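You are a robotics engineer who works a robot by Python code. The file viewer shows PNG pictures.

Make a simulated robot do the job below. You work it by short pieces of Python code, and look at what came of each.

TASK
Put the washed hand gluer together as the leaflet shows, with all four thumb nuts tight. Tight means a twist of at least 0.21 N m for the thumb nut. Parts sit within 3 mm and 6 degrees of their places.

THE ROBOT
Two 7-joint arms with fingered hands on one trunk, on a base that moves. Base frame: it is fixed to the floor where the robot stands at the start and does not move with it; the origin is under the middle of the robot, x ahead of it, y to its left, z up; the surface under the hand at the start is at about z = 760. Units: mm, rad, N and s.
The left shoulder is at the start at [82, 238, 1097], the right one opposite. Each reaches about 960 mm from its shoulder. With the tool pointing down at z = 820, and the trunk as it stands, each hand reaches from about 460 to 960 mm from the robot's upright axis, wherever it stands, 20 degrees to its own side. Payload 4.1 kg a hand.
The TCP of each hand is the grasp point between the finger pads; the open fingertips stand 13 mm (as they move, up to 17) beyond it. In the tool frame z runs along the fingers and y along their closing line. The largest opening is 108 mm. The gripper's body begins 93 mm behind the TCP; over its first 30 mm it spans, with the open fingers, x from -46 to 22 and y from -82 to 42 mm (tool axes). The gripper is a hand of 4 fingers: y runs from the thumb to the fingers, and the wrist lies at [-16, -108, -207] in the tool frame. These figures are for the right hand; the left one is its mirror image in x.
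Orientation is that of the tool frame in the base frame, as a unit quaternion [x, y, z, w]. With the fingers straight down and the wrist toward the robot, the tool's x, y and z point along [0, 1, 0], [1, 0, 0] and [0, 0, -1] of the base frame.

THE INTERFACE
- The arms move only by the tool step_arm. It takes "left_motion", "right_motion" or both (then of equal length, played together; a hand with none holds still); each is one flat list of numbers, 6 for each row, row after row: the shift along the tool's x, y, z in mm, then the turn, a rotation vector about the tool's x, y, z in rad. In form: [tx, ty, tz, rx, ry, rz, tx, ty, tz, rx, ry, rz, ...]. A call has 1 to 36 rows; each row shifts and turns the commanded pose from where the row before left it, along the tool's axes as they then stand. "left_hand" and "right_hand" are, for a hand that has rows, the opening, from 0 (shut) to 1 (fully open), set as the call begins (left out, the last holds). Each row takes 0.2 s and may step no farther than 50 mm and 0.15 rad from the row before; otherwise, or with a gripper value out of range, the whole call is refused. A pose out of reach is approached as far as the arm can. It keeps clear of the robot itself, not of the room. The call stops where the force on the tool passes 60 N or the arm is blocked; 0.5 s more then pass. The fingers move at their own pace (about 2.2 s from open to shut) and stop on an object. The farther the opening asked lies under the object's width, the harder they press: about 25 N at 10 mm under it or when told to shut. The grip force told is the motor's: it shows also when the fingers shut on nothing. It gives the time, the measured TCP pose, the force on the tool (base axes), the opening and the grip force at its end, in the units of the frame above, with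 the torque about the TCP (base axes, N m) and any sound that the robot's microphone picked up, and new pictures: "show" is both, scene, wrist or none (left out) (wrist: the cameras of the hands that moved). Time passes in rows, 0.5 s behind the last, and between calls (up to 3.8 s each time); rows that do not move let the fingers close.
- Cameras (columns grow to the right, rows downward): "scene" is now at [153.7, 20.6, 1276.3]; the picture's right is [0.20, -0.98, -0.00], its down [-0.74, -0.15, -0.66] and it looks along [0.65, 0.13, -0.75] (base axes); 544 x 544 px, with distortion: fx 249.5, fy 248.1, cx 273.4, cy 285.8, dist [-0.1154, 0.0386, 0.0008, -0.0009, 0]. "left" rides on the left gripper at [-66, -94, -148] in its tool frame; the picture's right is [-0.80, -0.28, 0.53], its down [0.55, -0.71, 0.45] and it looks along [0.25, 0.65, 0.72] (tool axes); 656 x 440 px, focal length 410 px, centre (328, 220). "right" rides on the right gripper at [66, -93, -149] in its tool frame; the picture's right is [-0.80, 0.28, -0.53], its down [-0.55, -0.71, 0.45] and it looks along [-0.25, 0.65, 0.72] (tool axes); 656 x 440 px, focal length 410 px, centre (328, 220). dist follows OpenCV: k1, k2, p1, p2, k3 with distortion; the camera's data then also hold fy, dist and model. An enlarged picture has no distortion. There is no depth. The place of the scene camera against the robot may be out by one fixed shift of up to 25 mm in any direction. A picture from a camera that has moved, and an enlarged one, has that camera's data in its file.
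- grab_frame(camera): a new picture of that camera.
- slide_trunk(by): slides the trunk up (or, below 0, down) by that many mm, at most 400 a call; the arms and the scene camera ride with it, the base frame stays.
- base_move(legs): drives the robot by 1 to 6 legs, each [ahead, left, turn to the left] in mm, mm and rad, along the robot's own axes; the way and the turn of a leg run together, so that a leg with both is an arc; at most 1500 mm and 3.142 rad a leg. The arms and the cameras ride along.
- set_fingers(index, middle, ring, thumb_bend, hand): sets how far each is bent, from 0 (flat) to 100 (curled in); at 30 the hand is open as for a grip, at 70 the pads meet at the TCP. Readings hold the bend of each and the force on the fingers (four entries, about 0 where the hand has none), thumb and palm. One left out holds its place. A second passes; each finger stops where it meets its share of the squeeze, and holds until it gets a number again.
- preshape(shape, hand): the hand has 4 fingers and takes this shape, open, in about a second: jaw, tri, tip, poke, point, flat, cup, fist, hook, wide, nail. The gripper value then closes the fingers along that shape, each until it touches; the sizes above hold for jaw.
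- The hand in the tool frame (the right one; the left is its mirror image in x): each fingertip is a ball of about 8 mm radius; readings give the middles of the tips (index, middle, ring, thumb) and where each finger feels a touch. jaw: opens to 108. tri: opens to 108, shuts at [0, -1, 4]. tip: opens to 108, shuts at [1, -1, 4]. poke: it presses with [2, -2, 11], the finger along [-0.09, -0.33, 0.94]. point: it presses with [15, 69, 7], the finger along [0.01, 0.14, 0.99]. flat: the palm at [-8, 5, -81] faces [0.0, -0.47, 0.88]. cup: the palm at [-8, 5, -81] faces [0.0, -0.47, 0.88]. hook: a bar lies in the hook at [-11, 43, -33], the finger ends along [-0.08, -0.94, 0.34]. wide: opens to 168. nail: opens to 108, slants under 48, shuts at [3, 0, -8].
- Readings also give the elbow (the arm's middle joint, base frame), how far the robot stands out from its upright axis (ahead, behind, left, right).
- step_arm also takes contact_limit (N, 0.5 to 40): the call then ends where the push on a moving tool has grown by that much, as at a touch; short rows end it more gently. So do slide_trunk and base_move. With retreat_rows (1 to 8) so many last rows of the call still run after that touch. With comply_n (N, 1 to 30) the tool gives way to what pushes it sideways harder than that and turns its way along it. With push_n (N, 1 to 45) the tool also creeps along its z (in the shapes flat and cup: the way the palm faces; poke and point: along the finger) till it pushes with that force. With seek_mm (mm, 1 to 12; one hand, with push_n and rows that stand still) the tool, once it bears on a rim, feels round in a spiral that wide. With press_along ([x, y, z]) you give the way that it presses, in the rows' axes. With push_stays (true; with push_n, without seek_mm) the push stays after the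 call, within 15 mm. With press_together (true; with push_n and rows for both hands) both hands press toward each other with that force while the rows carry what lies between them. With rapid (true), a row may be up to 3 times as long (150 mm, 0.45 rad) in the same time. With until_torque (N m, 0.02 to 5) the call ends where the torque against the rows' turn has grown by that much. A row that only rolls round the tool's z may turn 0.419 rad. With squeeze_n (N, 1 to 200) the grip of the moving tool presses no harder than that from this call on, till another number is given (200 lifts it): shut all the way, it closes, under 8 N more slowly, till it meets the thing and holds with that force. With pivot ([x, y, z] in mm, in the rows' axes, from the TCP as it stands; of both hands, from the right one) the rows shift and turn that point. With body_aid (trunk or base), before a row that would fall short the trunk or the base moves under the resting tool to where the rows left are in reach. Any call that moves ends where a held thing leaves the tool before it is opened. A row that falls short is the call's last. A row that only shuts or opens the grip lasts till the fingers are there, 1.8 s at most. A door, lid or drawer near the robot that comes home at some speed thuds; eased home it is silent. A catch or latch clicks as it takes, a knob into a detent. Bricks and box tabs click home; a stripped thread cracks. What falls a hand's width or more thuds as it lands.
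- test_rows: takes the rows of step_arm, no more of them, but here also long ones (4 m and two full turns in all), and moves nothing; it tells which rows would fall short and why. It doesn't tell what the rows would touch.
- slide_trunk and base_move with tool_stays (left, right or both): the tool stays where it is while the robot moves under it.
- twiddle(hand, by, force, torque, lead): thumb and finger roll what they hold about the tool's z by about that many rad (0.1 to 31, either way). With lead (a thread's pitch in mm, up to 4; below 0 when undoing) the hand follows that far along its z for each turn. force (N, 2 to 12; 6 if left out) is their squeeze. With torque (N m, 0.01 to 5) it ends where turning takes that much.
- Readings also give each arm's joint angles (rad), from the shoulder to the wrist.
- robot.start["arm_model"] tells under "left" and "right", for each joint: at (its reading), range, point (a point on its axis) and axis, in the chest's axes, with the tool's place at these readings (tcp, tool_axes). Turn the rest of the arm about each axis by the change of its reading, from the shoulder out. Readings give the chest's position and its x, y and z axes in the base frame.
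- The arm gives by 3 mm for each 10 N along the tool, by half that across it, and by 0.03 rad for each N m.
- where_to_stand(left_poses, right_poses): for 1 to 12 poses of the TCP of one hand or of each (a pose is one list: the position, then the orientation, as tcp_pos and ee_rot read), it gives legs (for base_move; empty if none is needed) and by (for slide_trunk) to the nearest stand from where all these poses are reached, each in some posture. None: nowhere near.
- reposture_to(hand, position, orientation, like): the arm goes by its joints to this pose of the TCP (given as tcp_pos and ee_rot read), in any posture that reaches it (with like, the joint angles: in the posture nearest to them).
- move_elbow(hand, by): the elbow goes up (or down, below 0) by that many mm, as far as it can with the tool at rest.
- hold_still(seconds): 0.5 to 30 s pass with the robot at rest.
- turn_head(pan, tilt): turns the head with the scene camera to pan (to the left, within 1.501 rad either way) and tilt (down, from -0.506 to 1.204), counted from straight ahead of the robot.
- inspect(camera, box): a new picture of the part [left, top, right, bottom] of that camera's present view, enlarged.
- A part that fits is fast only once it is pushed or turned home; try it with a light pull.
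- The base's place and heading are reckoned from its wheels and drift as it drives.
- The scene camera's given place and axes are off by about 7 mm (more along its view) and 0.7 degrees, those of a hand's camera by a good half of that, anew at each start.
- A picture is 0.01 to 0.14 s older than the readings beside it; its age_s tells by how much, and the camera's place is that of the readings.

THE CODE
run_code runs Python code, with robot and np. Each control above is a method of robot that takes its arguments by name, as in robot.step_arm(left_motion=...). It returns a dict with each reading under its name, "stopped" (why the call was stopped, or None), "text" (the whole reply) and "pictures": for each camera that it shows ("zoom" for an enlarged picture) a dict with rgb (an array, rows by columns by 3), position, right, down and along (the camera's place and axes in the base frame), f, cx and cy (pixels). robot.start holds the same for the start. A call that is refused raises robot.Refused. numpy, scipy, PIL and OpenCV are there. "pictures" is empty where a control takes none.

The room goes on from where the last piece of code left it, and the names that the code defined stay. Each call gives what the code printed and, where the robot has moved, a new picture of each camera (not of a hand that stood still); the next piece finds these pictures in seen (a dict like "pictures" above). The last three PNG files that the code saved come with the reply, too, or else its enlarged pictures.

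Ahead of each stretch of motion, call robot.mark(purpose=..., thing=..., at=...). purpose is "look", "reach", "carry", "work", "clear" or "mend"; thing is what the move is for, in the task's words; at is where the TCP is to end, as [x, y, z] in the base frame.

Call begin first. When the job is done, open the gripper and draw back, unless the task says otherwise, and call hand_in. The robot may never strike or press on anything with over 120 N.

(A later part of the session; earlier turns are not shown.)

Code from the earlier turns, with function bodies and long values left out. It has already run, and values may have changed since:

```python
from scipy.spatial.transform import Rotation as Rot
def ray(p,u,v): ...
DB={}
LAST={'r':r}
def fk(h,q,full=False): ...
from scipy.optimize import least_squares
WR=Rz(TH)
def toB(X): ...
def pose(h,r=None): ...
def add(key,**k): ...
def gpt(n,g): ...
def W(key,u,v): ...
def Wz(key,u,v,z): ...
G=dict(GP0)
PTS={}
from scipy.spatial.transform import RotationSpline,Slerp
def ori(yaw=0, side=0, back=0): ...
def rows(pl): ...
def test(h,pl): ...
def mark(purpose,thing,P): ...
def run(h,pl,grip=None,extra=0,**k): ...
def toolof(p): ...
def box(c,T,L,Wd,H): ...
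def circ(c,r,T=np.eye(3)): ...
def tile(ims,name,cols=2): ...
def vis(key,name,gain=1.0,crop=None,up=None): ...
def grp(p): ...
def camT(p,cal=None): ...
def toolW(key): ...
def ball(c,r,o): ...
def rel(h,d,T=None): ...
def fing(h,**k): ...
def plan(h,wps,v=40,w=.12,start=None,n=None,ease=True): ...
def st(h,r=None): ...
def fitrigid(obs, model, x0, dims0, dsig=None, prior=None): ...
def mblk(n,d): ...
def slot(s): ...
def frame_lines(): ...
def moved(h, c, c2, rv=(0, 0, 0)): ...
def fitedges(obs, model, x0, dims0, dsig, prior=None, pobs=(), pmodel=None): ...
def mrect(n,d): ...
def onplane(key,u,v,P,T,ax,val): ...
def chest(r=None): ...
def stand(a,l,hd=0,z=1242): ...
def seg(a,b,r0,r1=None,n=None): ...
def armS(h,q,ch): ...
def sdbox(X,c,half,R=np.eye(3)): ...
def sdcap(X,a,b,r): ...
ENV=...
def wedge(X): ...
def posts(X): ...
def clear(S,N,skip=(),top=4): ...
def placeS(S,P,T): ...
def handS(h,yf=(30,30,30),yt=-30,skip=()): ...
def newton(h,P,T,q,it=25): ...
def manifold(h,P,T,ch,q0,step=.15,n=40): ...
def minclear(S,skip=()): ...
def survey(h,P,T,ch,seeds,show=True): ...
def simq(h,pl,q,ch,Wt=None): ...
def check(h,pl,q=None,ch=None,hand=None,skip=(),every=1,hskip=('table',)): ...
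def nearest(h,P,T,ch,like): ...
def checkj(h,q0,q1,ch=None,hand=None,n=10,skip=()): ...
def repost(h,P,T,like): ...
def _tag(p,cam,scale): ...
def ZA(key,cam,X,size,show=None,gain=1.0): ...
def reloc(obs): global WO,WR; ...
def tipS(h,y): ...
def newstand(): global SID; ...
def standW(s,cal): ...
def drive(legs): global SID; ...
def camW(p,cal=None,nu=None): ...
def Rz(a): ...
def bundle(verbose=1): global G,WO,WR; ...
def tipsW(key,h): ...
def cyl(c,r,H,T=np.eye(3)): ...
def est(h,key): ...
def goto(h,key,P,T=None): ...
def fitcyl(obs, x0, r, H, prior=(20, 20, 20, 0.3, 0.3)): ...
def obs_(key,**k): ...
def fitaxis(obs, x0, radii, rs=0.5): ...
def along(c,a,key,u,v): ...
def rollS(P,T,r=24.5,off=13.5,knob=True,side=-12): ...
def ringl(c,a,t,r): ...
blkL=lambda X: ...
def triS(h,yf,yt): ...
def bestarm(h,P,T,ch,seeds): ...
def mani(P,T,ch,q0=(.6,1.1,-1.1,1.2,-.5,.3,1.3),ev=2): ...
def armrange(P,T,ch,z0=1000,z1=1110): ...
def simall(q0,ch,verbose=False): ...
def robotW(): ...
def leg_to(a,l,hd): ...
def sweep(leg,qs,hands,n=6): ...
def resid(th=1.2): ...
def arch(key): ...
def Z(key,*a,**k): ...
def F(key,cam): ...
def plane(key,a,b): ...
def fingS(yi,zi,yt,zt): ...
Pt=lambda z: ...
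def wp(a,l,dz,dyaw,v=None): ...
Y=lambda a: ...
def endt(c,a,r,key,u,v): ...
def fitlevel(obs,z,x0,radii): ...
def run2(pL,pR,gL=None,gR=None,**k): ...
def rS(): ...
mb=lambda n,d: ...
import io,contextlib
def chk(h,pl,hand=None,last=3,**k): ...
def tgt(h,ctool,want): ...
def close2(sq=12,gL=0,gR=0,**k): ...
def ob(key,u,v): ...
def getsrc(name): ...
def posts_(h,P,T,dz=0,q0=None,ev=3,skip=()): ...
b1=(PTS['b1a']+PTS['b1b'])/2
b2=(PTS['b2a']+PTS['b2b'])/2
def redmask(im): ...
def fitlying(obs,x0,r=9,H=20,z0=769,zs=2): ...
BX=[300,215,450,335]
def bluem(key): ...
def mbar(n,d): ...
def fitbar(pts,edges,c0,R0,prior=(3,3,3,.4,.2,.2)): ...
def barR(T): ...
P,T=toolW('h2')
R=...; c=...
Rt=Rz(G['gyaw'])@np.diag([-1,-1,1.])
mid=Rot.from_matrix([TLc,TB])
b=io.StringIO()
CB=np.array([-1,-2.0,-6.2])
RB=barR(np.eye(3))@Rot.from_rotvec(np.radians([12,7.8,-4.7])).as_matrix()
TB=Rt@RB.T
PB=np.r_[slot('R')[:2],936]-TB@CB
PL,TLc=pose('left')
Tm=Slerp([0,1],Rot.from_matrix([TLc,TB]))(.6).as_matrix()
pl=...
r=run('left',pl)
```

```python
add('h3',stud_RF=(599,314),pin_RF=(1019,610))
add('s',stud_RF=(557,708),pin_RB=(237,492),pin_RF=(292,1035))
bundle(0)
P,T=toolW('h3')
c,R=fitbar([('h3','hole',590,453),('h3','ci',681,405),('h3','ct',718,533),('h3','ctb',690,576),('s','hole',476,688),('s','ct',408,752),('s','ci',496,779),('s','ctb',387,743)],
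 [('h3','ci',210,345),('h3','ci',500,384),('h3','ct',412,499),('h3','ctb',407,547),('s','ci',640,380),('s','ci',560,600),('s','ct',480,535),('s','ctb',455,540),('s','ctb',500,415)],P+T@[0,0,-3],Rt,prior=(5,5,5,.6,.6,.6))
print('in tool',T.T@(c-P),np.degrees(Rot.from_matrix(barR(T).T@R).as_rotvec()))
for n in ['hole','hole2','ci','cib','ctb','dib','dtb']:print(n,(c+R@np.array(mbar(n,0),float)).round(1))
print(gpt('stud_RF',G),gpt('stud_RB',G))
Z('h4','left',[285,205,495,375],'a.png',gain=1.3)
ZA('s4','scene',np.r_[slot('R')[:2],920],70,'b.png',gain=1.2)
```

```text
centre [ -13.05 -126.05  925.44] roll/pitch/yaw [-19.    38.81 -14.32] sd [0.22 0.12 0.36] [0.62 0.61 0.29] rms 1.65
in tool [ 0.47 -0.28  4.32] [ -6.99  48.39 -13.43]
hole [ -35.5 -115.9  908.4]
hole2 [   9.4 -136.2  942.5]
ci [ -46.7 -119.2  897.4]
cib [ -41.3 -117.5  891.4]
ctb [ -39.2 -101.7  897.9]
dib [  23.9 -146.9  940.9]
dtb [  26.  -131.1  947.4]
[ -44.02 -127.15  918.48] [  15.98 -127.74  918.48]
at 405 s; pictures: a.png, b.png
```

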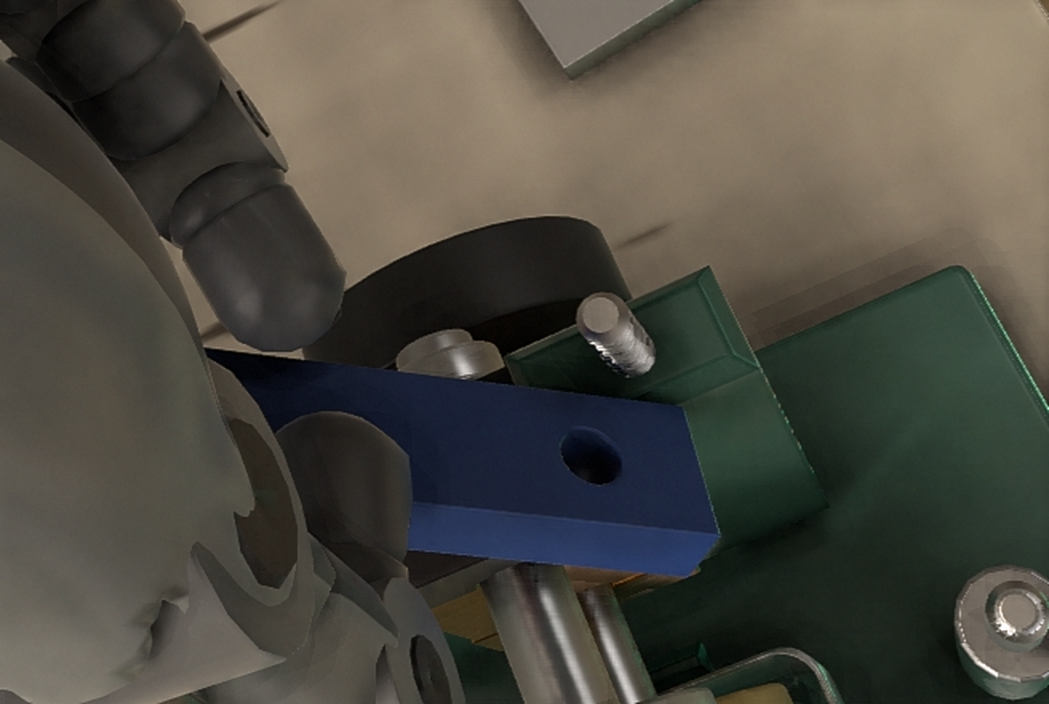

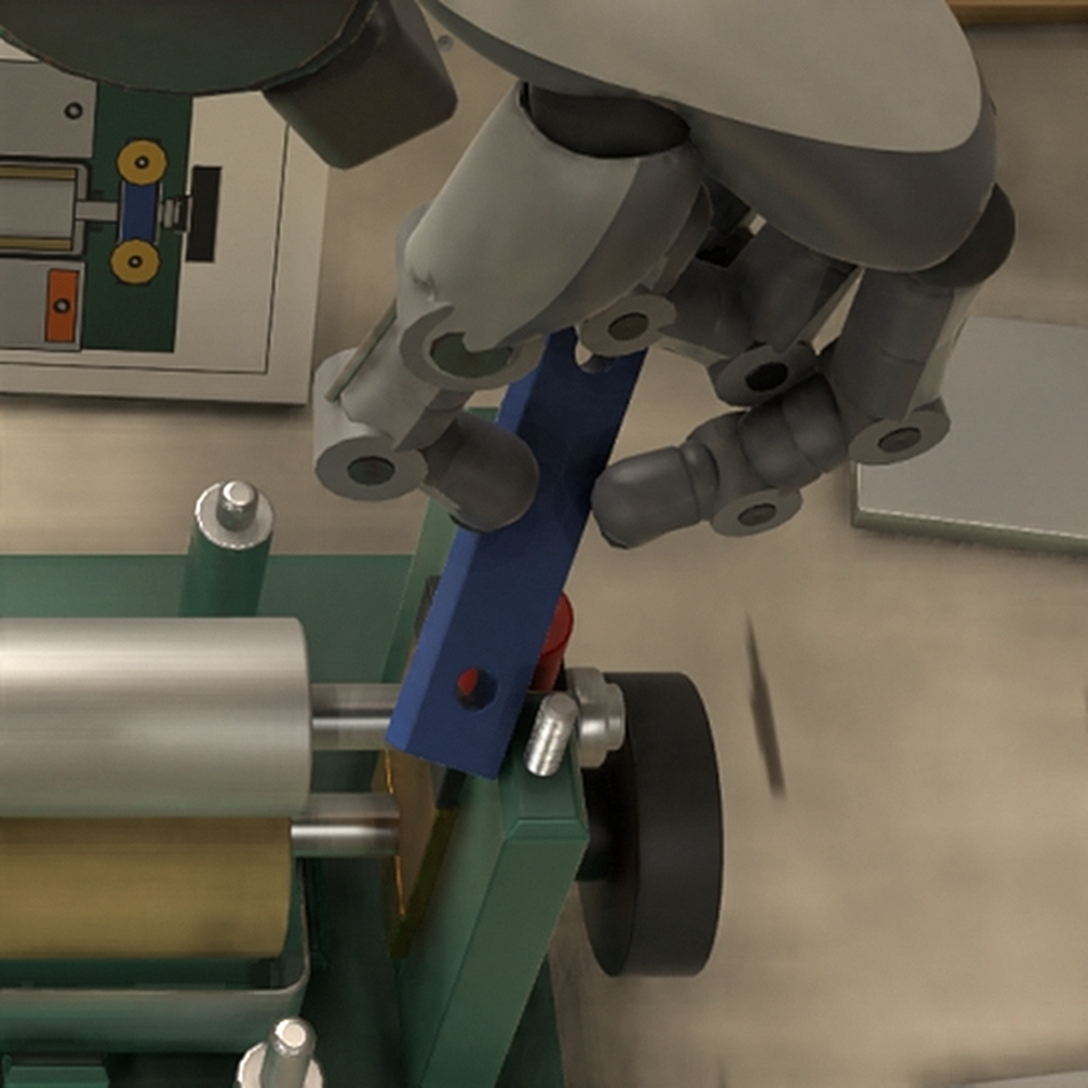

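```python
PL,TLc=pose('left')
Tu=ori(-88,0)
pl=plan('left',[(PL+[0,7,6],None,8),(PL+[0,8,38],None,16),([-22,-185,955],Tu),([-30,-265,900],Tu),([-30,-280,825],Tu,20)],v=28)
b=io.StringIO()
with contextlib.redirect_stdout(b): q2=check('left',pl,hand=tipS('left',15),every=3)
print(b.getvalue())
mark('mend','blue bar',[-30,-280,825])
r=run('left',pl);print(r['left_fingertips'])
Z('h3','left',[285,205,495,375],'a.png',gain=1.3)
ZA('s','scene',[-30,-280,805],80,'b.png',gain=1.2)
```

```text
0 [ -13. -127.  929.] [ 1.44  0.43 -1.65  1.89  1.33 -0.77  0.33] lim4 0.63 el [  -7.  259. 1272.] (203, 'wrist', 'posts') (23, 'index', 'posts') 
3 [ -13. -120.  949.] [ 1.47  0.47 -1.63  1.93  1.37 -0.79  0.33] lim4 0.59 el [  -7.  268. 1287.] (224, 'wrist', 'posts') (30, 'index', 'posts') 
6 [ -18. -156.  961.] [ 1.42  0.45 -1.61  1.97  1.14 -0.73  0.44] lim4 0.55 el [  -8.  267. 1269.] (220, 'wrist', 'posts') (43, 'thumb', 'posts') 
9 [ -27. -230.  935.] [ 1.35  0.28 -1.61  1.82  0.97 -0.7   0.49] lim2 0.68 el [ -15.  212. 1223.] (170, 'wrist', 'posts') (74, 'thumb', 'posts') 
12 [ -30. -271.  882.] [ 1.3   0.13 -1.65  1.63  0.94 -0.65  0.46] lim2 0.53 el [ -31.  166. 1186.] (119, 'wrist', 'posts') (92, 'thumb', 'posts') 
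15 [ -30. -280.  832.] [ 1.23  0.06 -1.7   1.49  0.91 -0.59  0.42] lim2 0.47 el [ -47.  150. 1155.] (75, 'wrist', 'posts') (74, 'palm', 'posts') 
16 [ -30. -280.  825.] [ 1.22  0.06 -1.71  1.48  0.91 -0.58  0.41] lim2 0.46 el [ -49.  149. 1151.] (69, 'wrist', 'posts') (70, 'palm', 'posts') 

STOPPED: stopped in row 9 (left hand): the held thing left the tool; the commanded pose is now the measured one
left t 407.1 P [ -21.76 -179.98  956.1 ] F [0.26 0.32 0.2 ] M [-0.03  0.    0.01] w 0.3 grip 4.7 ff [0.0, 0.0, 0.0, 0.1, 0.1, 0.1]
   q [1.372, 0.403, -1.593, 1.946, 1.019, -0.733, 0.471] elbow [ -10.97  261.11 1243.6 ] chest z 1298.0
   heard thud
   err [  8.24 100.02 131.1 ] rot deg [1.3  0.68 0.28]
    ["left joints allow a turn about the tool's z of: [3.316, -2.443]", 'heard: thud', 'stopped in row 9 (left hand): the held thing left the tool; the commanded pose is now the measured one']
[[-2.9, 5.8, -6.4], [10.3, -3.8, -51.5], [27.6, -7.6, -59.3], [-2.1, -8.4, -8.7]]
at 409 s; pictures: scene, left, a.png, b.png
```

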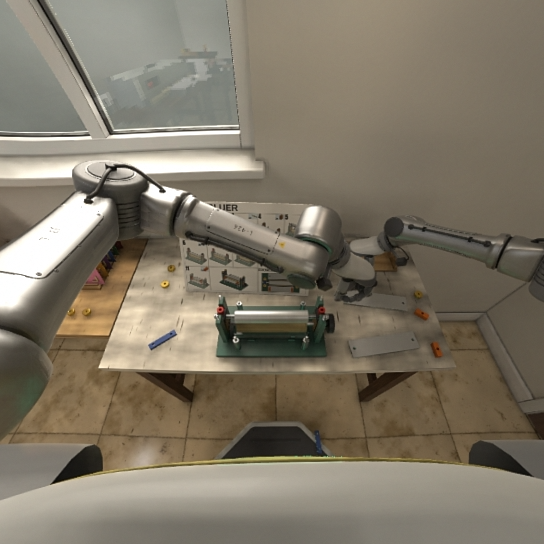

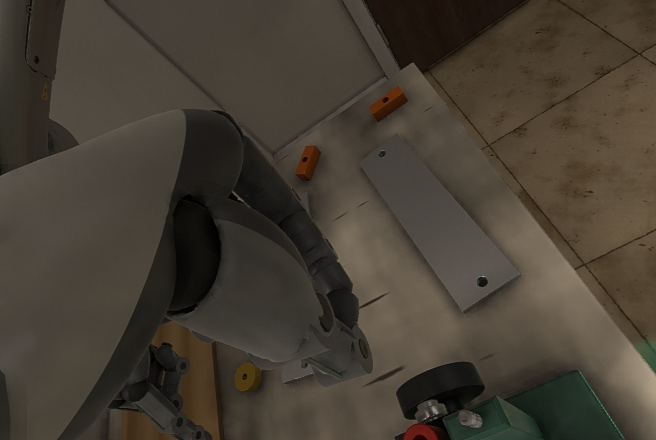

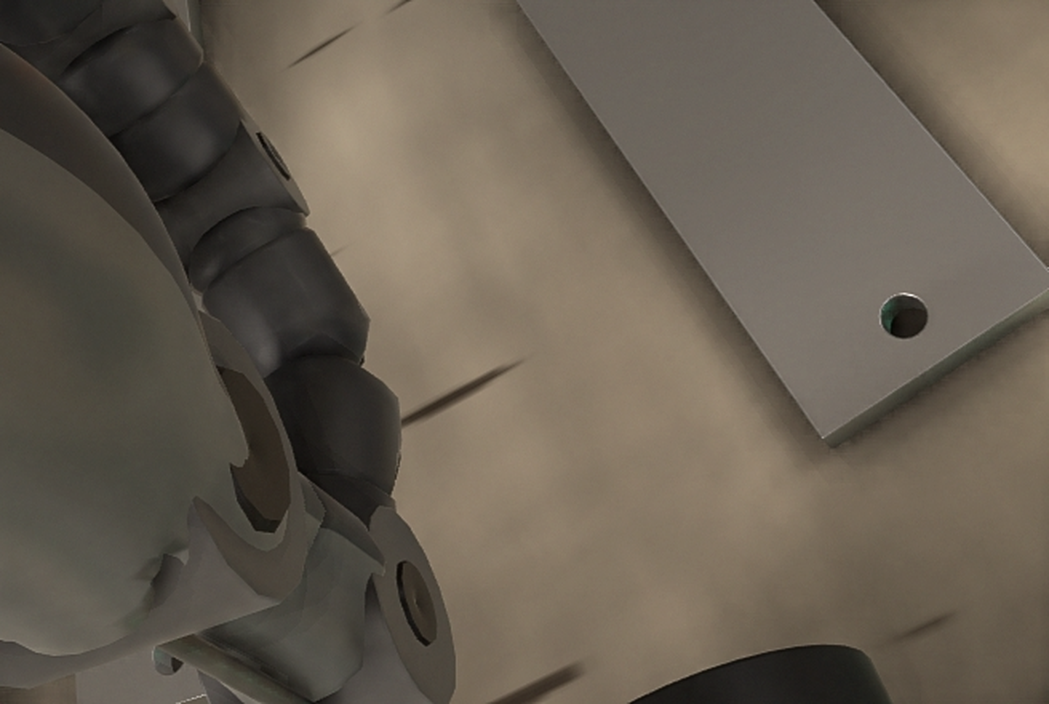

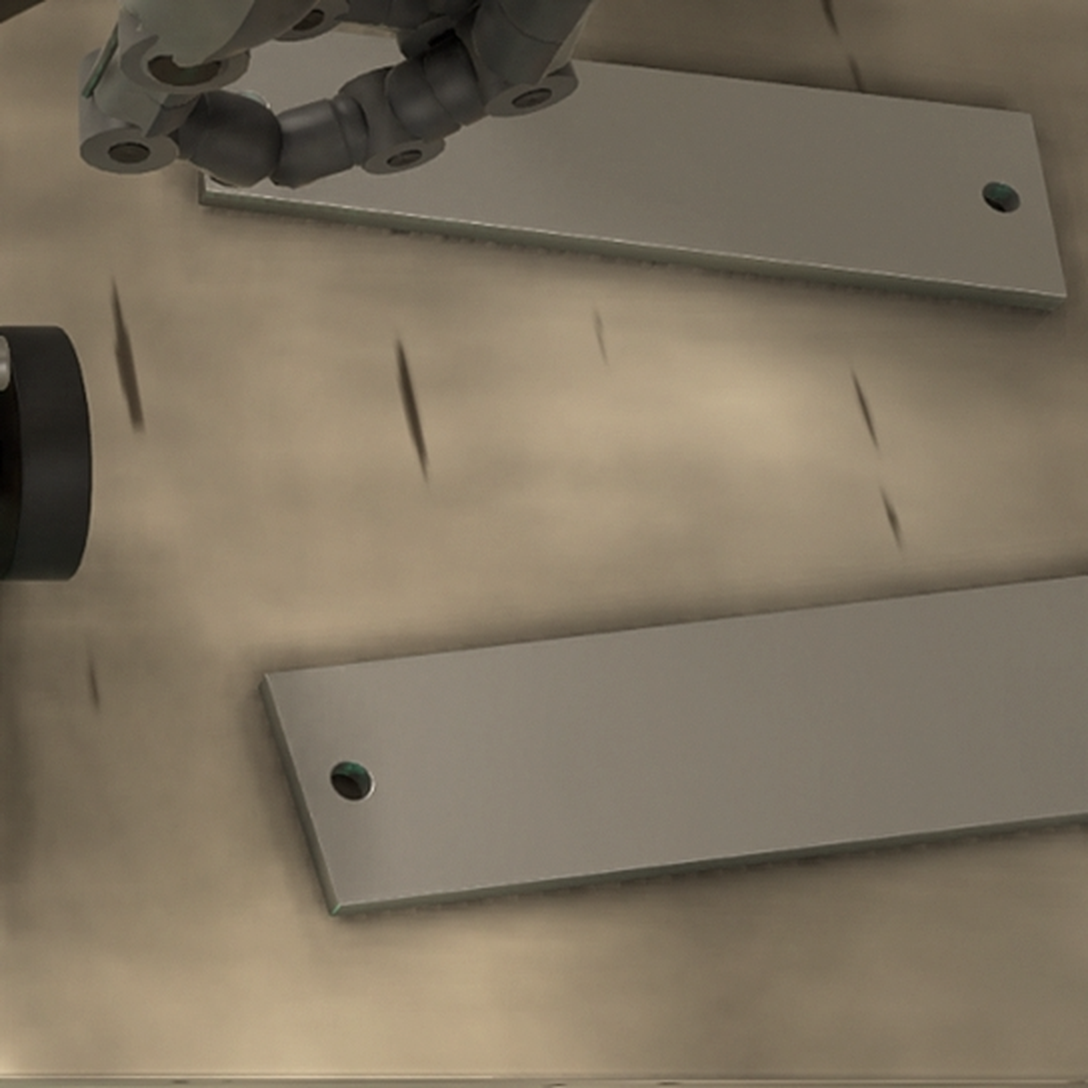

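```python
Z('fl','scene',[280,400,360,480],'a.png',gain=1.4)
Z('gl','scene',[205,260,345,400],'b.png',gain=1.1)
F('lf','left')
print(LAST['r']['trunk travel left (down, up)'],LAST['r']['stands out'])
print(getsrc('robotW'));print(getsrc('leg_to'));print(getsrc('sweep'))
```

```text
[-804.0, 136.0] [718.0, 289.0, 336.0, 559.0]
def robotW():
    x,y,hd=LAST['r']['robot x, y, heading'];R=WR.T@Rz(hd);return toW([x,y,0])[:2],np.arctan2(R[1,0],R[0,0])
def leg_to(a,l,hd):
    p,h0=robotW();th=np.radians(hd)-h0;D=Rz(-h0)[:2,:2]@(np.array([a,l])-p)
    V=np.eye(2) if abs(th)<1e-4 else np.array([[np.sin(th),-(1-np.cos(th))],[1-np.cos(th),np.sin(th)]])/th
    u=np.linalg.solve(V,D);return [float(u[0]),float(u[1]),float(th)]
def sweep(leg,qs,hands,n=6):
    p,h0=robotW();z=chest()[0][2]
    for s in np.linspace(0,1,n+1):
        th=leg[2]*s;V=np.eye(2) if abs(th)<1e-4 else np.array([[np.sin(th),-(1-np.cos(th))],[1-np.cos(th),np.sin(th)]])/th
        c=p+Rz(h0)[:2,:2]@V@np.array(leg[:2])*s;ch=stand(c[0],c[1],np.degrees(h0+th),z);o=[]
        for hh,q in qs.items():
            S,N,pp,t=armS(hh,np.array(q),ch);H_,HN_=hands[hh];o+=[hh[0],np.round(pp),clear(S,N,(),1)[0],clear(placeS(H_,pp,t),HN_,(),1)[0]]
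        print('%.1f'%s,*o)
at 413 s; pictures: a.png, b.png
```

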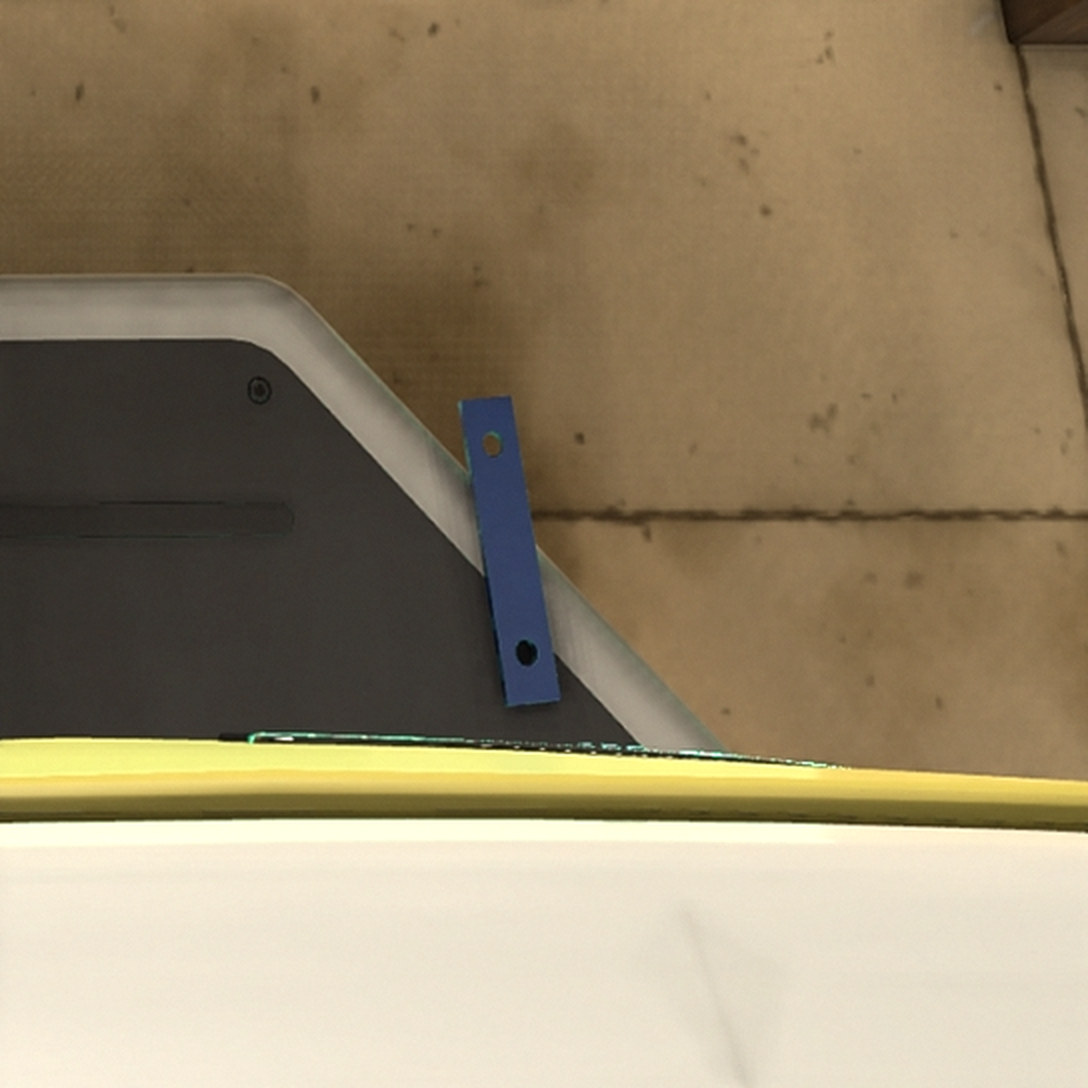

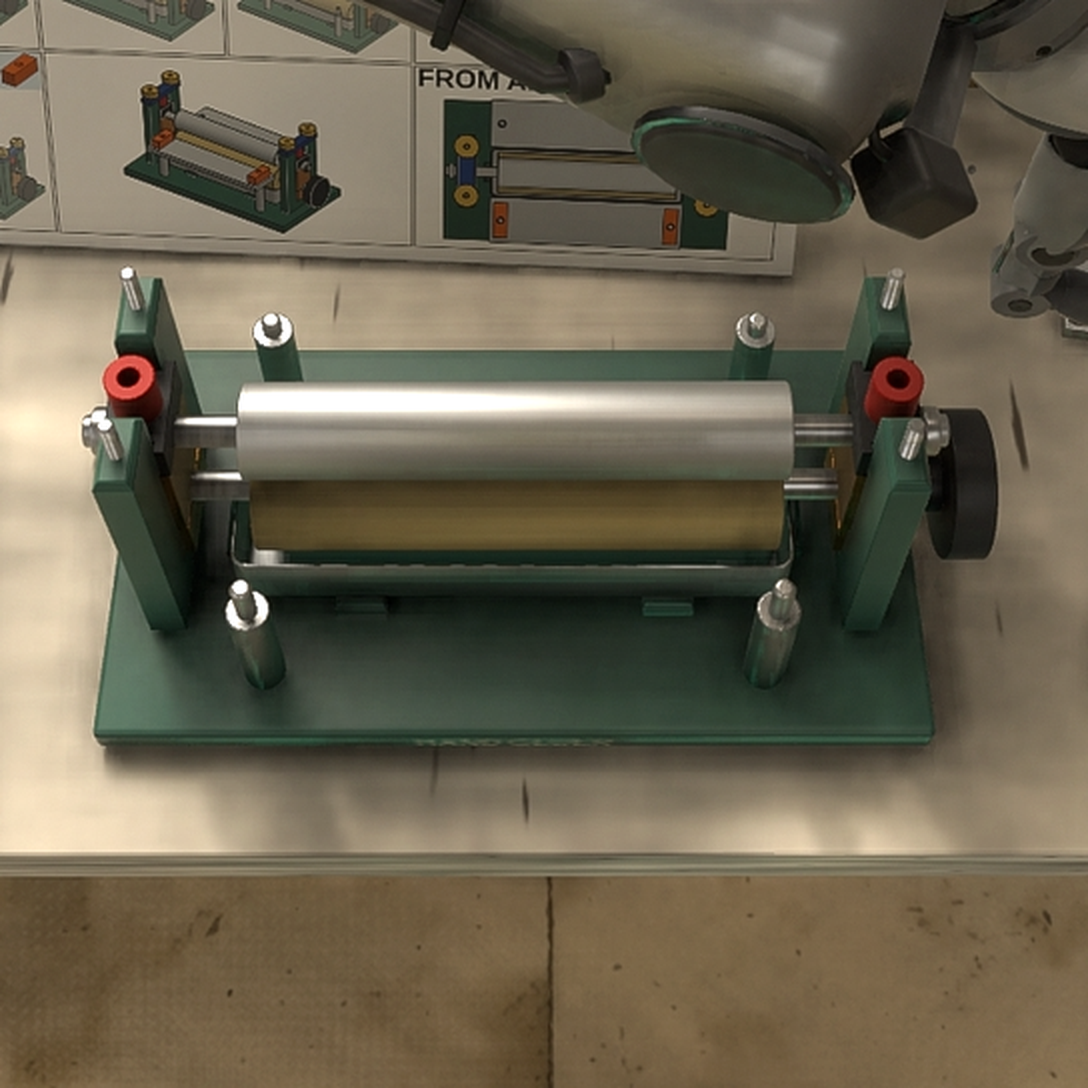

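```python
for z in (150,200,250,300,350):
    A=Wz('fl',491,444,z);B=Wz('fl',526,652,z);print(z,A.round(1),B.round(1),np.linalg.norm(A-B).round(2),np.linalg.norm(Wz('fl',486,398,z)-Wz('fl',534,703,z)).round(1))
print(robotW(),chest())
print(camW(DB['fl'])['position'])
for z in (200,250,300):print(z,[Wz('fl',*uv,z).round() for uv in [(0,274),(265,275),(730,750),(0,340),(245,341),(640,745)]])
ch=chest()
for h in ('left','right'):
    p,t,pts,axs=fk(h,LAST['r'][h+'_joint angles'],True);print(h,(pts@ch[1].T+ch[0]).round())
print([ (k,DB[k]['cam']) for k in list(DB.keys())[-40:]])
```

```text
150 [-262.9 -201.   150. ] [-328.2 -206.4  150. ] 65.53 95.9
200 [-265.9 -193.2  200. ] [-328.7 -198.4  200. ] 63.05 92.3
250 [-268.9 -185.5  250. ] [-329.2 -190.5  250. ] 60.57 88.7
300 [-271.9 -177.7  300. ] [-329.7 -182.5  300. ] 58.09 85.0
350 [-274.8 -170.   350. ] [-330.3 -174.6  350. ] 55.6 81.4
(array([-483.2 ,   -5.39]), np.float64(-0.0023935036047525093)) (array([-475.08,   -4.67, 1298.  ]), array([[ 1.,  0.,  0.],
       [-0.,  1., -0.],
       [-0.,  0.,  1.]]))
[-341.68    3.59 1470.48]
200 [array([-210.,  -14.,  200.]), array([-211., -114.,  200.]), array([-357., -266.,  200.]), array([-231.,  -14.,  200.]), array([-232., -105.,  200.]), array([-356., -235.,  200.])]
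250 [array([-215.,  -13.,  250.]), array([-216., -109.,  250.]), array([-357., -256.,  250.]), array([-236.,  -13.,  250.]), array([-237., -101.,  250.]), array([-355., -226.,  250.])]
300 [array([-220.,  -13.,  300.]), array([-221., -105.,  300.]), array([-356., -245.,  300.]), array([-240.,  -12.,  300.]), array([-241.,  -97.,  300.]), array([-355., -216.,  300.])]
left [[-409.  160. 1298.]
 [-387.  228. 1315.]
 [-275.  246. 1297.]
 [ -11.  258. 1244.]
 [ -10.  153. 1209.]
 [ -11.  -77. 1169.]
 [ -11. -109. 1124.]]
right [[-410. -171. 1298.]
 [-393. -242. 1307.]
 [-319. -324. 1274.]
 [-126. -492. 1188.]
 [ -33. -455. 1142.]
 [ 155. -372. 1030.]
 [ 166. -341.  986.]]
[('or', 'scene'), ('a2', 'left'), ('s', 'scene'), ('s2', 'scene'), ('a#217', 'left'), ('s#218', 'scene'), ('b2', 'right'), ('b3', 'right'), ('s2#221', 'scene'), ('bf', 'right'), ('s2#223', 'scene'), ('bf#224', 'right'), ('u1', 'right'), ('u2', 'right'), ('uf', 'right'), ('b#228', 'scene'), ('bw', 'right'), ('b2#230', 'right'), ('bf#231', 'right'), ('b#232', 'right'), ('s#233', 'scene'), ('bf#234', 'right'), ('s#235', 'scene'), ('b#236', 'right'), ('s#237', 'scene'), ('n1', 'right'), ('a#239', 'left'), ('s#240', 'scene'), ('h0', 'left'), ('h1', 'left'), ('h2', 'left'), ('s#244', 'scene'), ('h3', 'left'), ('s#246', 'scene'), ('r', 'right'), ('h4', 'left'), ('h3#249', 'left'), ('s#250', 'scene'), ('gl', 'scene'), ('lf', 'left')]
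at 413 s; pictures: none, as the robot has not moved
```

```python
zB=262.5;hF=Wz('fl',491,444,zB);hB=Wz('fl',526,652,zB);cF=(hF+hB)/2;uB=(hF-hB)/np.linalg.norm(hF-hB);print(hF,hB,uB)
def Tzy(z,y):
    z=np.array(z,float);z/=np.linalg.norm(z);y=np.array(y,float);y-=z*(y@z);y/=np.linalg.norm(y);return np.array([np.cross(y,z),y,z]).T
def ask(h,P,T):
    p0=pose(h);return robot.test_rows(**{h+'_motion':rows([p0,(np.array(P,float),T)])})['text']
def wts(h,P,T):
    pz=[float(v) for v in np.r_[toB(P),Rot.from_matrix(WR@T).as_quat()]]
    return robot.where_to_stand(**{h+'_poses':[pz]})['text']
cands={'above yaw90':(hF+[3,0,-1],ori(94)),'above yaw45':(hF+[3,0,-1],ori(45)),'above -90':(hF+[3,0,-1],ori(-86)),
 'side':(hF+[0,-4,-4],Tzy([0,1,0],[0,0,-1])),'side30':(hF+[2,-3,-4],Tzy([-.5,.87,0],[0,0,-1]))}
for k,(P,T) in cands.items():
    print('==',k);print(ask('right',P,T)[:600]);print(wts('right',P,T)[:300])
```

```text
[-269.62 -183.55  262.5 ] [-329.36 -188.5   262.5 ] [1.   0.08 0.  ]
== above yaw90
right hand would fall short: row 1 (row 1: the arm is stretched; short by 204.0 mm and 0.105 rad; no clear posture reaches the last pose from here; it does with the base 0.0 mm ahead and 100.0 to the left and the trunk moved by -300.0; with body_aid the robot looks for a place from which the rows are in reach)
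right fingertips at the last pose, as now bent (base frame): [[376.0, -123.0, 259.0], [417.0, -175.0, 313.0], [434.0, -171.0, 322.0], [441.0, -227.0, 260.0]]
legs: [[-75.0, 0.0, 0.0]]
by: -300.0
== above yaw45
right hand would fall short: row 1 (row 1: the arm is stretched; short by 163.0 mm and 0.105 rad; no clear posture reaches the last pose from here; it does with the base 0.0 mm ahead and 100.0 to the left and the trunk moved by -300.0; with body_aid the robot looks for a place from which the rows are in reach)
right fingertips at the last pose, as now bent (base frame): [[427.0, -119.0, 259.0], [414.0, -184.0, 313.0], [429.0, -193.0, 322.0], [391.0, -236.0, 260.0]]
legs: [[-75.0, 0.0, 0.0]]
by: -300.0
== above -90
right hand would fall short: row 1 (row 1: joint 4 at its end (1 is at the shoulder); short by 178.0 mm and 0.681 rad; no clear posture reaches the last pose from here; it does with the base -71.0 mm ahead and 71.0 to the left and the trunk moved by -300.0; with body_aid the robot looks for a place from which the rows are in reach)
right fingertips at the last pose, as now bent (base frame): [[436.0, -230.0, 259.0], [396.0, -178.0, 313.0], [379.0, -182.0, 322.0], [371.0, -126.0, 260.0]]
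legs: [[-75.0, 75.0, 0.0]]
by: -300.0
== side
right hand would fall short: row 1 (row 1: the arm is stretched; short by 362.0 mm and 1.449 rad; no clear posture reaches the last pose from here; with body_aid the robot looks for a place from which the rows are in reach)
right fingertips at the last pose, as now bent (base frame): [[405.0, -178.0, 198.0], [417.0, -232.0, 263.0], [405.0, -247.0, 267.0], [398.0, -182.0, 320.0]]
legs: [[-75.0, 0.0, 0.0]]
by: -500.0
== side30
right hand would fall short: row 1 (row 1: the arm is stretched; short by 360.0 mm and 1.257 rad; no clear posture reaches the last pose from here; with body_aid the robot looks for a place from which the rows are in reach)
right fingertips at the last pose, as now bent (base frame): [[405.0, -177.0, 198.0], [442.0, -217.0, 263.0], [439.0, -237.0, 267.0], [401.0, -184.0, 320.0]]
legs: [[0.0, 75.0, 0.0]]
by: -500.0
at 417 s; pictures: scene
```

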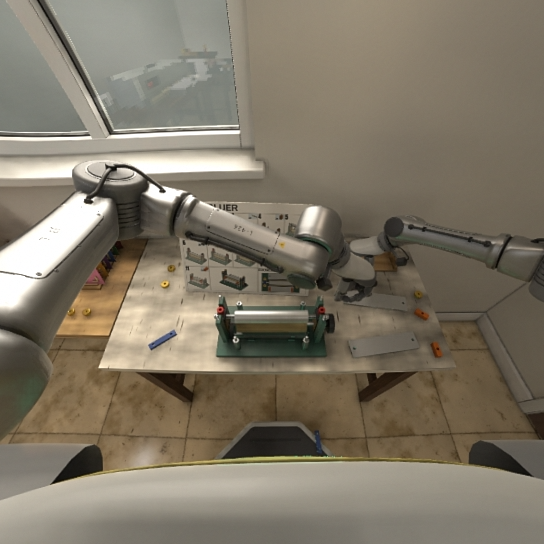

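```python
def okp(h,P,T):
    t=wts(h,P,T);return t.replace('\n',' ')
nrm=np.array([1,-1,0])/np.sqrt(2)
for nm,T in (('yaw90',ori(94)),('side30',Tzy([-.5,.87,0],[0,0,-1])),('side45',Tzy([-.707,.707,0],[0,0,-1]))):
    for d in (0,10,20,30,45,60):
        print(nm,'out',d,okp('right',hF+nrm*d,T))
for dz in (5,10,20,30,45,60):
    print('up',dz,okp('right',hF+[0,0,dz],ori(94)),'| over centre',okp('right',hB+[0,0,dz],ori(94)))
```

```text
yaw90 out 0 legs: [[-75.0, 0.0, 0.0]] by: -300.0
yaw90 out 10 legs: [[-75.0, 0.0, 0.0]] by: -300.0
yaw90 out 20 legs: [[0.0, 75.0, 0.0]] by: -300.0
yaw90 out 30 legs: [[0.0, 75.0, 0.0]] by: -300.0
yaw90 out 45 legs: [[0.0, 75.0, 0.0]] by: -300.0
yaw90 out 60 legs: [[-75.0, 0.0, 0.0]] by: -400.0
side30 out 0 legs: [[-75.0, 0.0, 0.0]] by: -500.0
side30 out 10 legs: [[-75.0, 0.0, 0.0]] by: -500.0
side30 out 20 legs: [[0.0, 75.0, 0.0]] by: -500.0
side30 out 30 legs: [] by: -500.0
side30 out 45 legs: [] by: -500.0
side30 out 60 legs: [] by: -500.0
side45 out 0 legs: [[-75.0, 0.0, 0.0]] by: -500.0
side45 out 10 legs: [[-75.0, 0.0, 0.0]] by: -500.0
side45 out 20 legs: [[-75.0, 0.0, 0.0]] by: -500.0
side45 out 30 legs: [] by: -500.0
side45 out 45 legs: [] by: -500.0
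side45 out 60 legs: [] by: -500.0
up 5 legs: [[-75.0, 0.0, 0.0]] by: -300.0 | over centre legs: [[-75.0, 75.0, 0.0]] by: -300.0
up 10 legs: [] by: -300.0 | over centre legs: [] by: -300.0
up 20 legs: [] by: -300.0 | over centre legs: [] by: -300.0
up 30 legs: [] by: -300.0 | over centre legs: [] by: -300.0
up 45 legs: [] by: -300.0 | over centre legs: [] by: -300.0
up 60 legs: [] by: -300.0 | over centre legs: [] by: -200.0
at 425 s; pictures: scene
```

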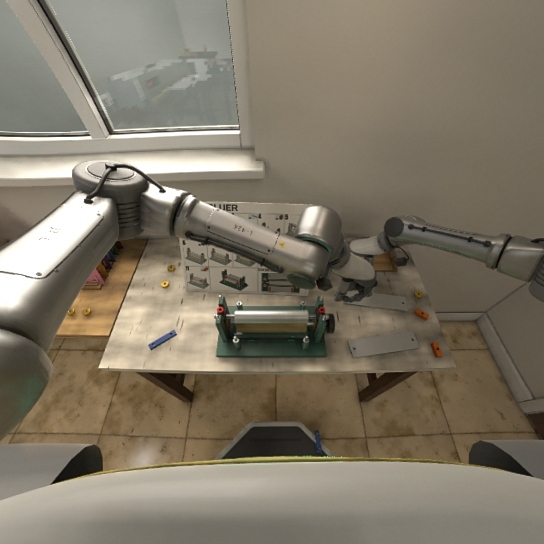

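```python
rc=np.r_[robotW()[0],0]
def free(h,P,T):return wts(h,P,T).startswith('legs: []')
def bis(f,lo,hi,n=6):
    if f(lo) or not f(hi):return None
    for i in range(n):
        m=(lo+hi)/2
        if f(m):hi=m
        else:lo=m
    return round((lo+hi)/2,1)
for az in (-22,-45,-67,-90):
    e=np.array([np.cos(np.radians(az)),np.sin(np.radians(az)),0])
    print(az,'TCP radius',bis(lambda r_:free('right',rc+e*r_+[0,0,275],Tzy(-e+[0,0,-.0],[0,0,-1])),270,334))
print('top',bis(lambda z:free('right',np.r_[hB[:2]+[20,60],z],ori(94)),255,287))
print(LAST['r']['right_fingertips'])
```

```text
-22 TCP radius 306.5
-45 TCP radius 305.5
-67 TCP radius 303.5
-90 TCP radius 302.5
top 268.8
[[1.0, 60.9, 3.8], [-10.0, -4.1, -50.0], [-28.0, -8.1, -60.7], [-6.1, -60.4, 2.2]]
at 436 s; pictures: scene
```

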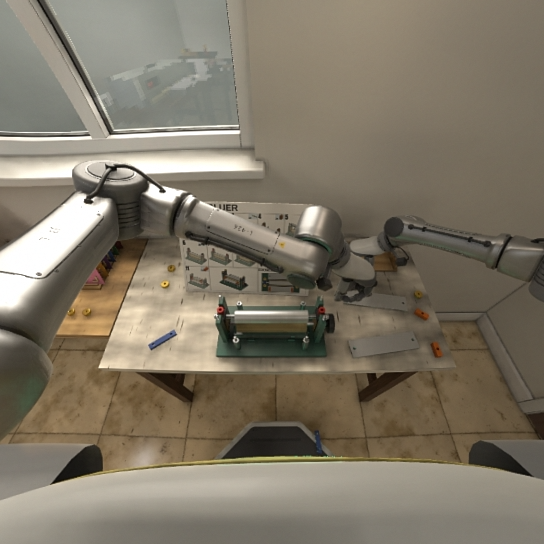

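```python
add('gl',stud_LB=(126,273),stud_LF=(104,426),stud_RB=(898,274),stud_RF=(915,426),pin_LB=(270,319),pin_RB=(757,320),pin_LF=(238,587),pin_RF=(785,587));bundle(0)
print({k:round(float(G[k]),3) for k in('gx','gy','gyaw')})
for nm,uv,z in [('FLtop',(96,732),775),('FRtop',(934,733),775),('Ledge',(112,600),775),('rear',(400,351),776),('table edge',(100,855),760),('table edge',(1000,854),760)]:print(nm,Wz('gl',*uv,z).round(1))
def nailS(h,y):
    S,N=tipS(h,y);keep=np.array([not(n in('index','thumb') and s[2]>-60) for n,s in zip(N,S)]);sg=1 if h=='right' else -1
    ex=np.array(seg((8,30,-85),(5,y+32,-42),12,10)+seg((5,y+32,-42),(3,y+18,-18),10,9)+seg((3,y+18,-18),(2,y,-8),9,8)+seg((0,-35,-60),(0,-y-26,-20),14,11)+seg((0,-y-26,-20),(0,-y,-8),11,8),float);ex[:,0]*=sg
    return np.r_[S[keep],ex],[n for n,k in zip(N,keep) if k]+['nail']*len(ex)
def blocks(X):
    Y=np.abs((X-[G['gx'],G['gy'],0])@Rz(G['gyaw']))
    return np.minimum(np.minimum(sdbox(Y,[0,135,827],[20,12,51]),sdcap(Y,(0,150,814),(0,153,814),9)),np.minimum(sdcap(Y,(0,150,859),(0,153,859),9),sdbox(Y,[0,0,768],[88,160,8])))
ENV['blocks']=blocks
d=PTS['b1b']-PTS['b1a'];ub1=np.r_[d[:2]/np.linalg.norm(d[:2]),0];yb1=np.degrees(np.arctan2(d[1],d[0]))+90
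Pn1=np.r_[(b1+ub1*19)[:2],762];Tn1=ori(yb1,0,-3)
PL,TLc=pose('left')
pl=plan('left',[([-10,0,965],ori(-88)),([0,230,950],ori(-70)),([0,320,870],ori(0)),(Pn1+[0,0,28],Tn1,20)],v=45,w=.14)
b=io.StringIO()
with contextlib.redirect_stdout(b): q1=check('left',pl,hand=nailS('left',22),every=3)
print(b.getvalue());test('left',pl)
for ye in (5,15):
    ue=np.array([np.sin(np.radians(ye)),-np.cos(np.radians(ye)),0]);E=np.array([-84,158,776.]);Pe=E-ue*24.5*np.cos(.2)+[0,0,-4]
    Te=ori(ye,12,-3);H,HN=nailS('left',22);print(ye,Pe,clear(placeS(H,Pe,Te),HN,('table',),3))
    H,HN=triS('left',25,-25);print('   tri',clear(placeS(H,E-ue*44+[0,0,0],ori(ye,12)),HN,('table',),3))
```

```text
{'gx': -12.694, 'gy': 7.616, 'gyaw': -0.01}
FLtop [-94.8 166.1 775. ]
FRtop [ -98.1 -150.8  775. ]
Ledge [-41.6 166.4 775. ]
rear [ 70.6  56.2 776. ]
table edge [-136.2  162.3  760. ]
table edge [-138.9 -172.6  760. ]
0 [ -22. -180.  956.] [ 1.37  0.4  -1.59  1.95  1.02 -0.73  0.47] lim4 0.57 el [ -11.  258. 1244.] (204, 'wrist', 'posts') (51, 'nail', 'posts') 
3 [-15. -81. 963.] [ 1.34  0.66 -1.62  2.13  1.02 -0.68  0.39] lim4 0.38 el [ -29.  356. 1263.] (219, 'wrist', 'posts') (57, 'nail', 'posts') 
6 [ -7.  49. 964.] [ 1.29  1.   -1.67  2.28  1.06 -0.56  0.24] lim4 0.23 el [ -88.  468. 1295.] (207, 'wrist', 'posts') (75, 'nail', 'posts') 
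9 [ -1. 179. 957.] [ 1.25  1.31 -1.75  2.32  1.16 -0.43  0.06] lim4 0.19 el [-172.  546. 1331.] (239, 'wrist', 'posts') (44, 'nail', 'posts') 
12 [  0. 259. 940.] [ 0.99  1.48 -1.62  2.32  0.81 -0.41  0.45] lim4 0.20 el [-244.  586. 1316.] (258, 'wrist', 'posts') (81, 'nail', 'posts') 
15 [  0. 295. 916.] [ 0.64  1.48 -1.36  2.3   0.37 -0.57  1.01] lim4 0.22 el [-285.  599. 1273.] (253, 'wrist', 'posts') (116, 'nail', 'posts') 
18 [  0. 316. 884.] [ 0.45  1.38 -1.24  2.27  0.15 -0.85  1.41] lim4 0.24 el [-300.  596. 1223.] (229, 'wrist', 'posts') (140, 'nail', 'blocks') 
21 [ -6. 324. 844.] [ 0.36  1.23 -1.2   2.23  0.09 -1.18  1.7 ] lim4 0.28 el [-299.  578. 1163.] (186, 'wrist', 'posts') (110, 'cam', 'posts') 
24 [-27. 327. 796.] [ 0.29  1.08 -1.18  2.15  0.07 -1.41  1.93] lim4 0.36 el [-306.  552. 1107.] (144, 'wrist', 'posts') (65, 'cam', 'posts') 
25 [-30. 327. 790.] [ 0.28  1.06 -1.17  2.14  0.07 -1.44  1.96] lim4 0.37 el [-307.  548. 1101.] (139, 'wrist', 'posts') (61, 'cam', 'posts') 

25 rows: every row is in reach
left fingertips at the last pose, as now bent (base frame): [[415.0, 387.0, 797.0], [402.0, 390.0, 854.0], [386.0, 398.0, 862.0], [408.0, 378.0, 800.0]]
5 [-86.09 181.92 772.  ] [(8, 'nail', 'blocks'), (17, 'nail', 'yellow'), (26, 'nail', 'posts')]
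   tri [(18, 'index', 'blocks'), (27, 'thumb', 'blocks'), (37, 'index', 'posts')]
15 [-90.21 181.19 772.  ] [(8, 'nail', 'blocks'), (28, 'nail', 'yellow'), (31, 'nail', 'posts')]
   tri [(21, 'index', 'blocks'), (26, 'thumb', 'blocks'), (39, 'middle', 'blocks')]
at 439 s; pictures: scene
```

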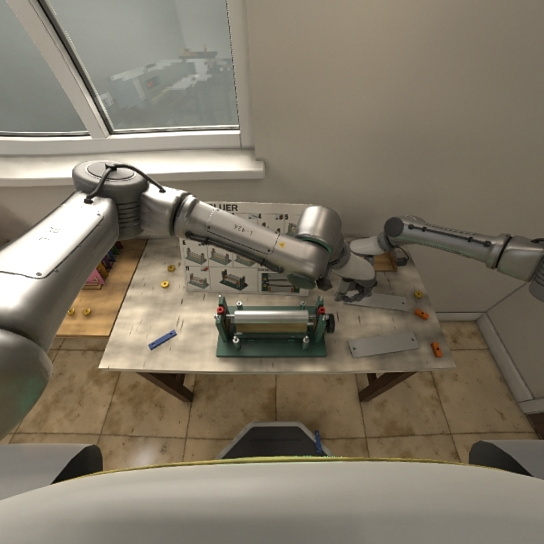

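```python
mark('reach','blue bar',Pn1)
r=run('left',pl,grip=0.27);print(r['left_fingertips'])
ZA('a','left',b1,200,'a.png',gain=1.2)
ZA('s','scene',b1,70,'c.png',gain=1.1)
```

```text
left t 445.2 P [-30.5  325.22 791.2 ] F [ 0.12  1.48 -0.5 ] M [-0.   -0.01 -0.02] w 27.3 grip 0.0 ff [0.0, 0.0, 0.0, 0.0, 0.0, 0.0]
   q [0.29, 1.056, -1.176, 2.138, 0.077, -1.44, 1.962] elbow [-306.88  548.75 1098.4 ] chest z 1297.5
   err [-0.64 -1.73  1.2 ] rot deg [-0.03  0.08  0.1 ]
    ["left joints allow a turn about the tool's z of: [6.283, -1.222]"]
[[-1.4, 22.0, -7.0], [10.3, -3.8, -51.5], [27.6, -7.6, -59.3], [-0.1, -23.0, -7.6]]
at 447 s; pictures: scene, left, a.png, c.png
```

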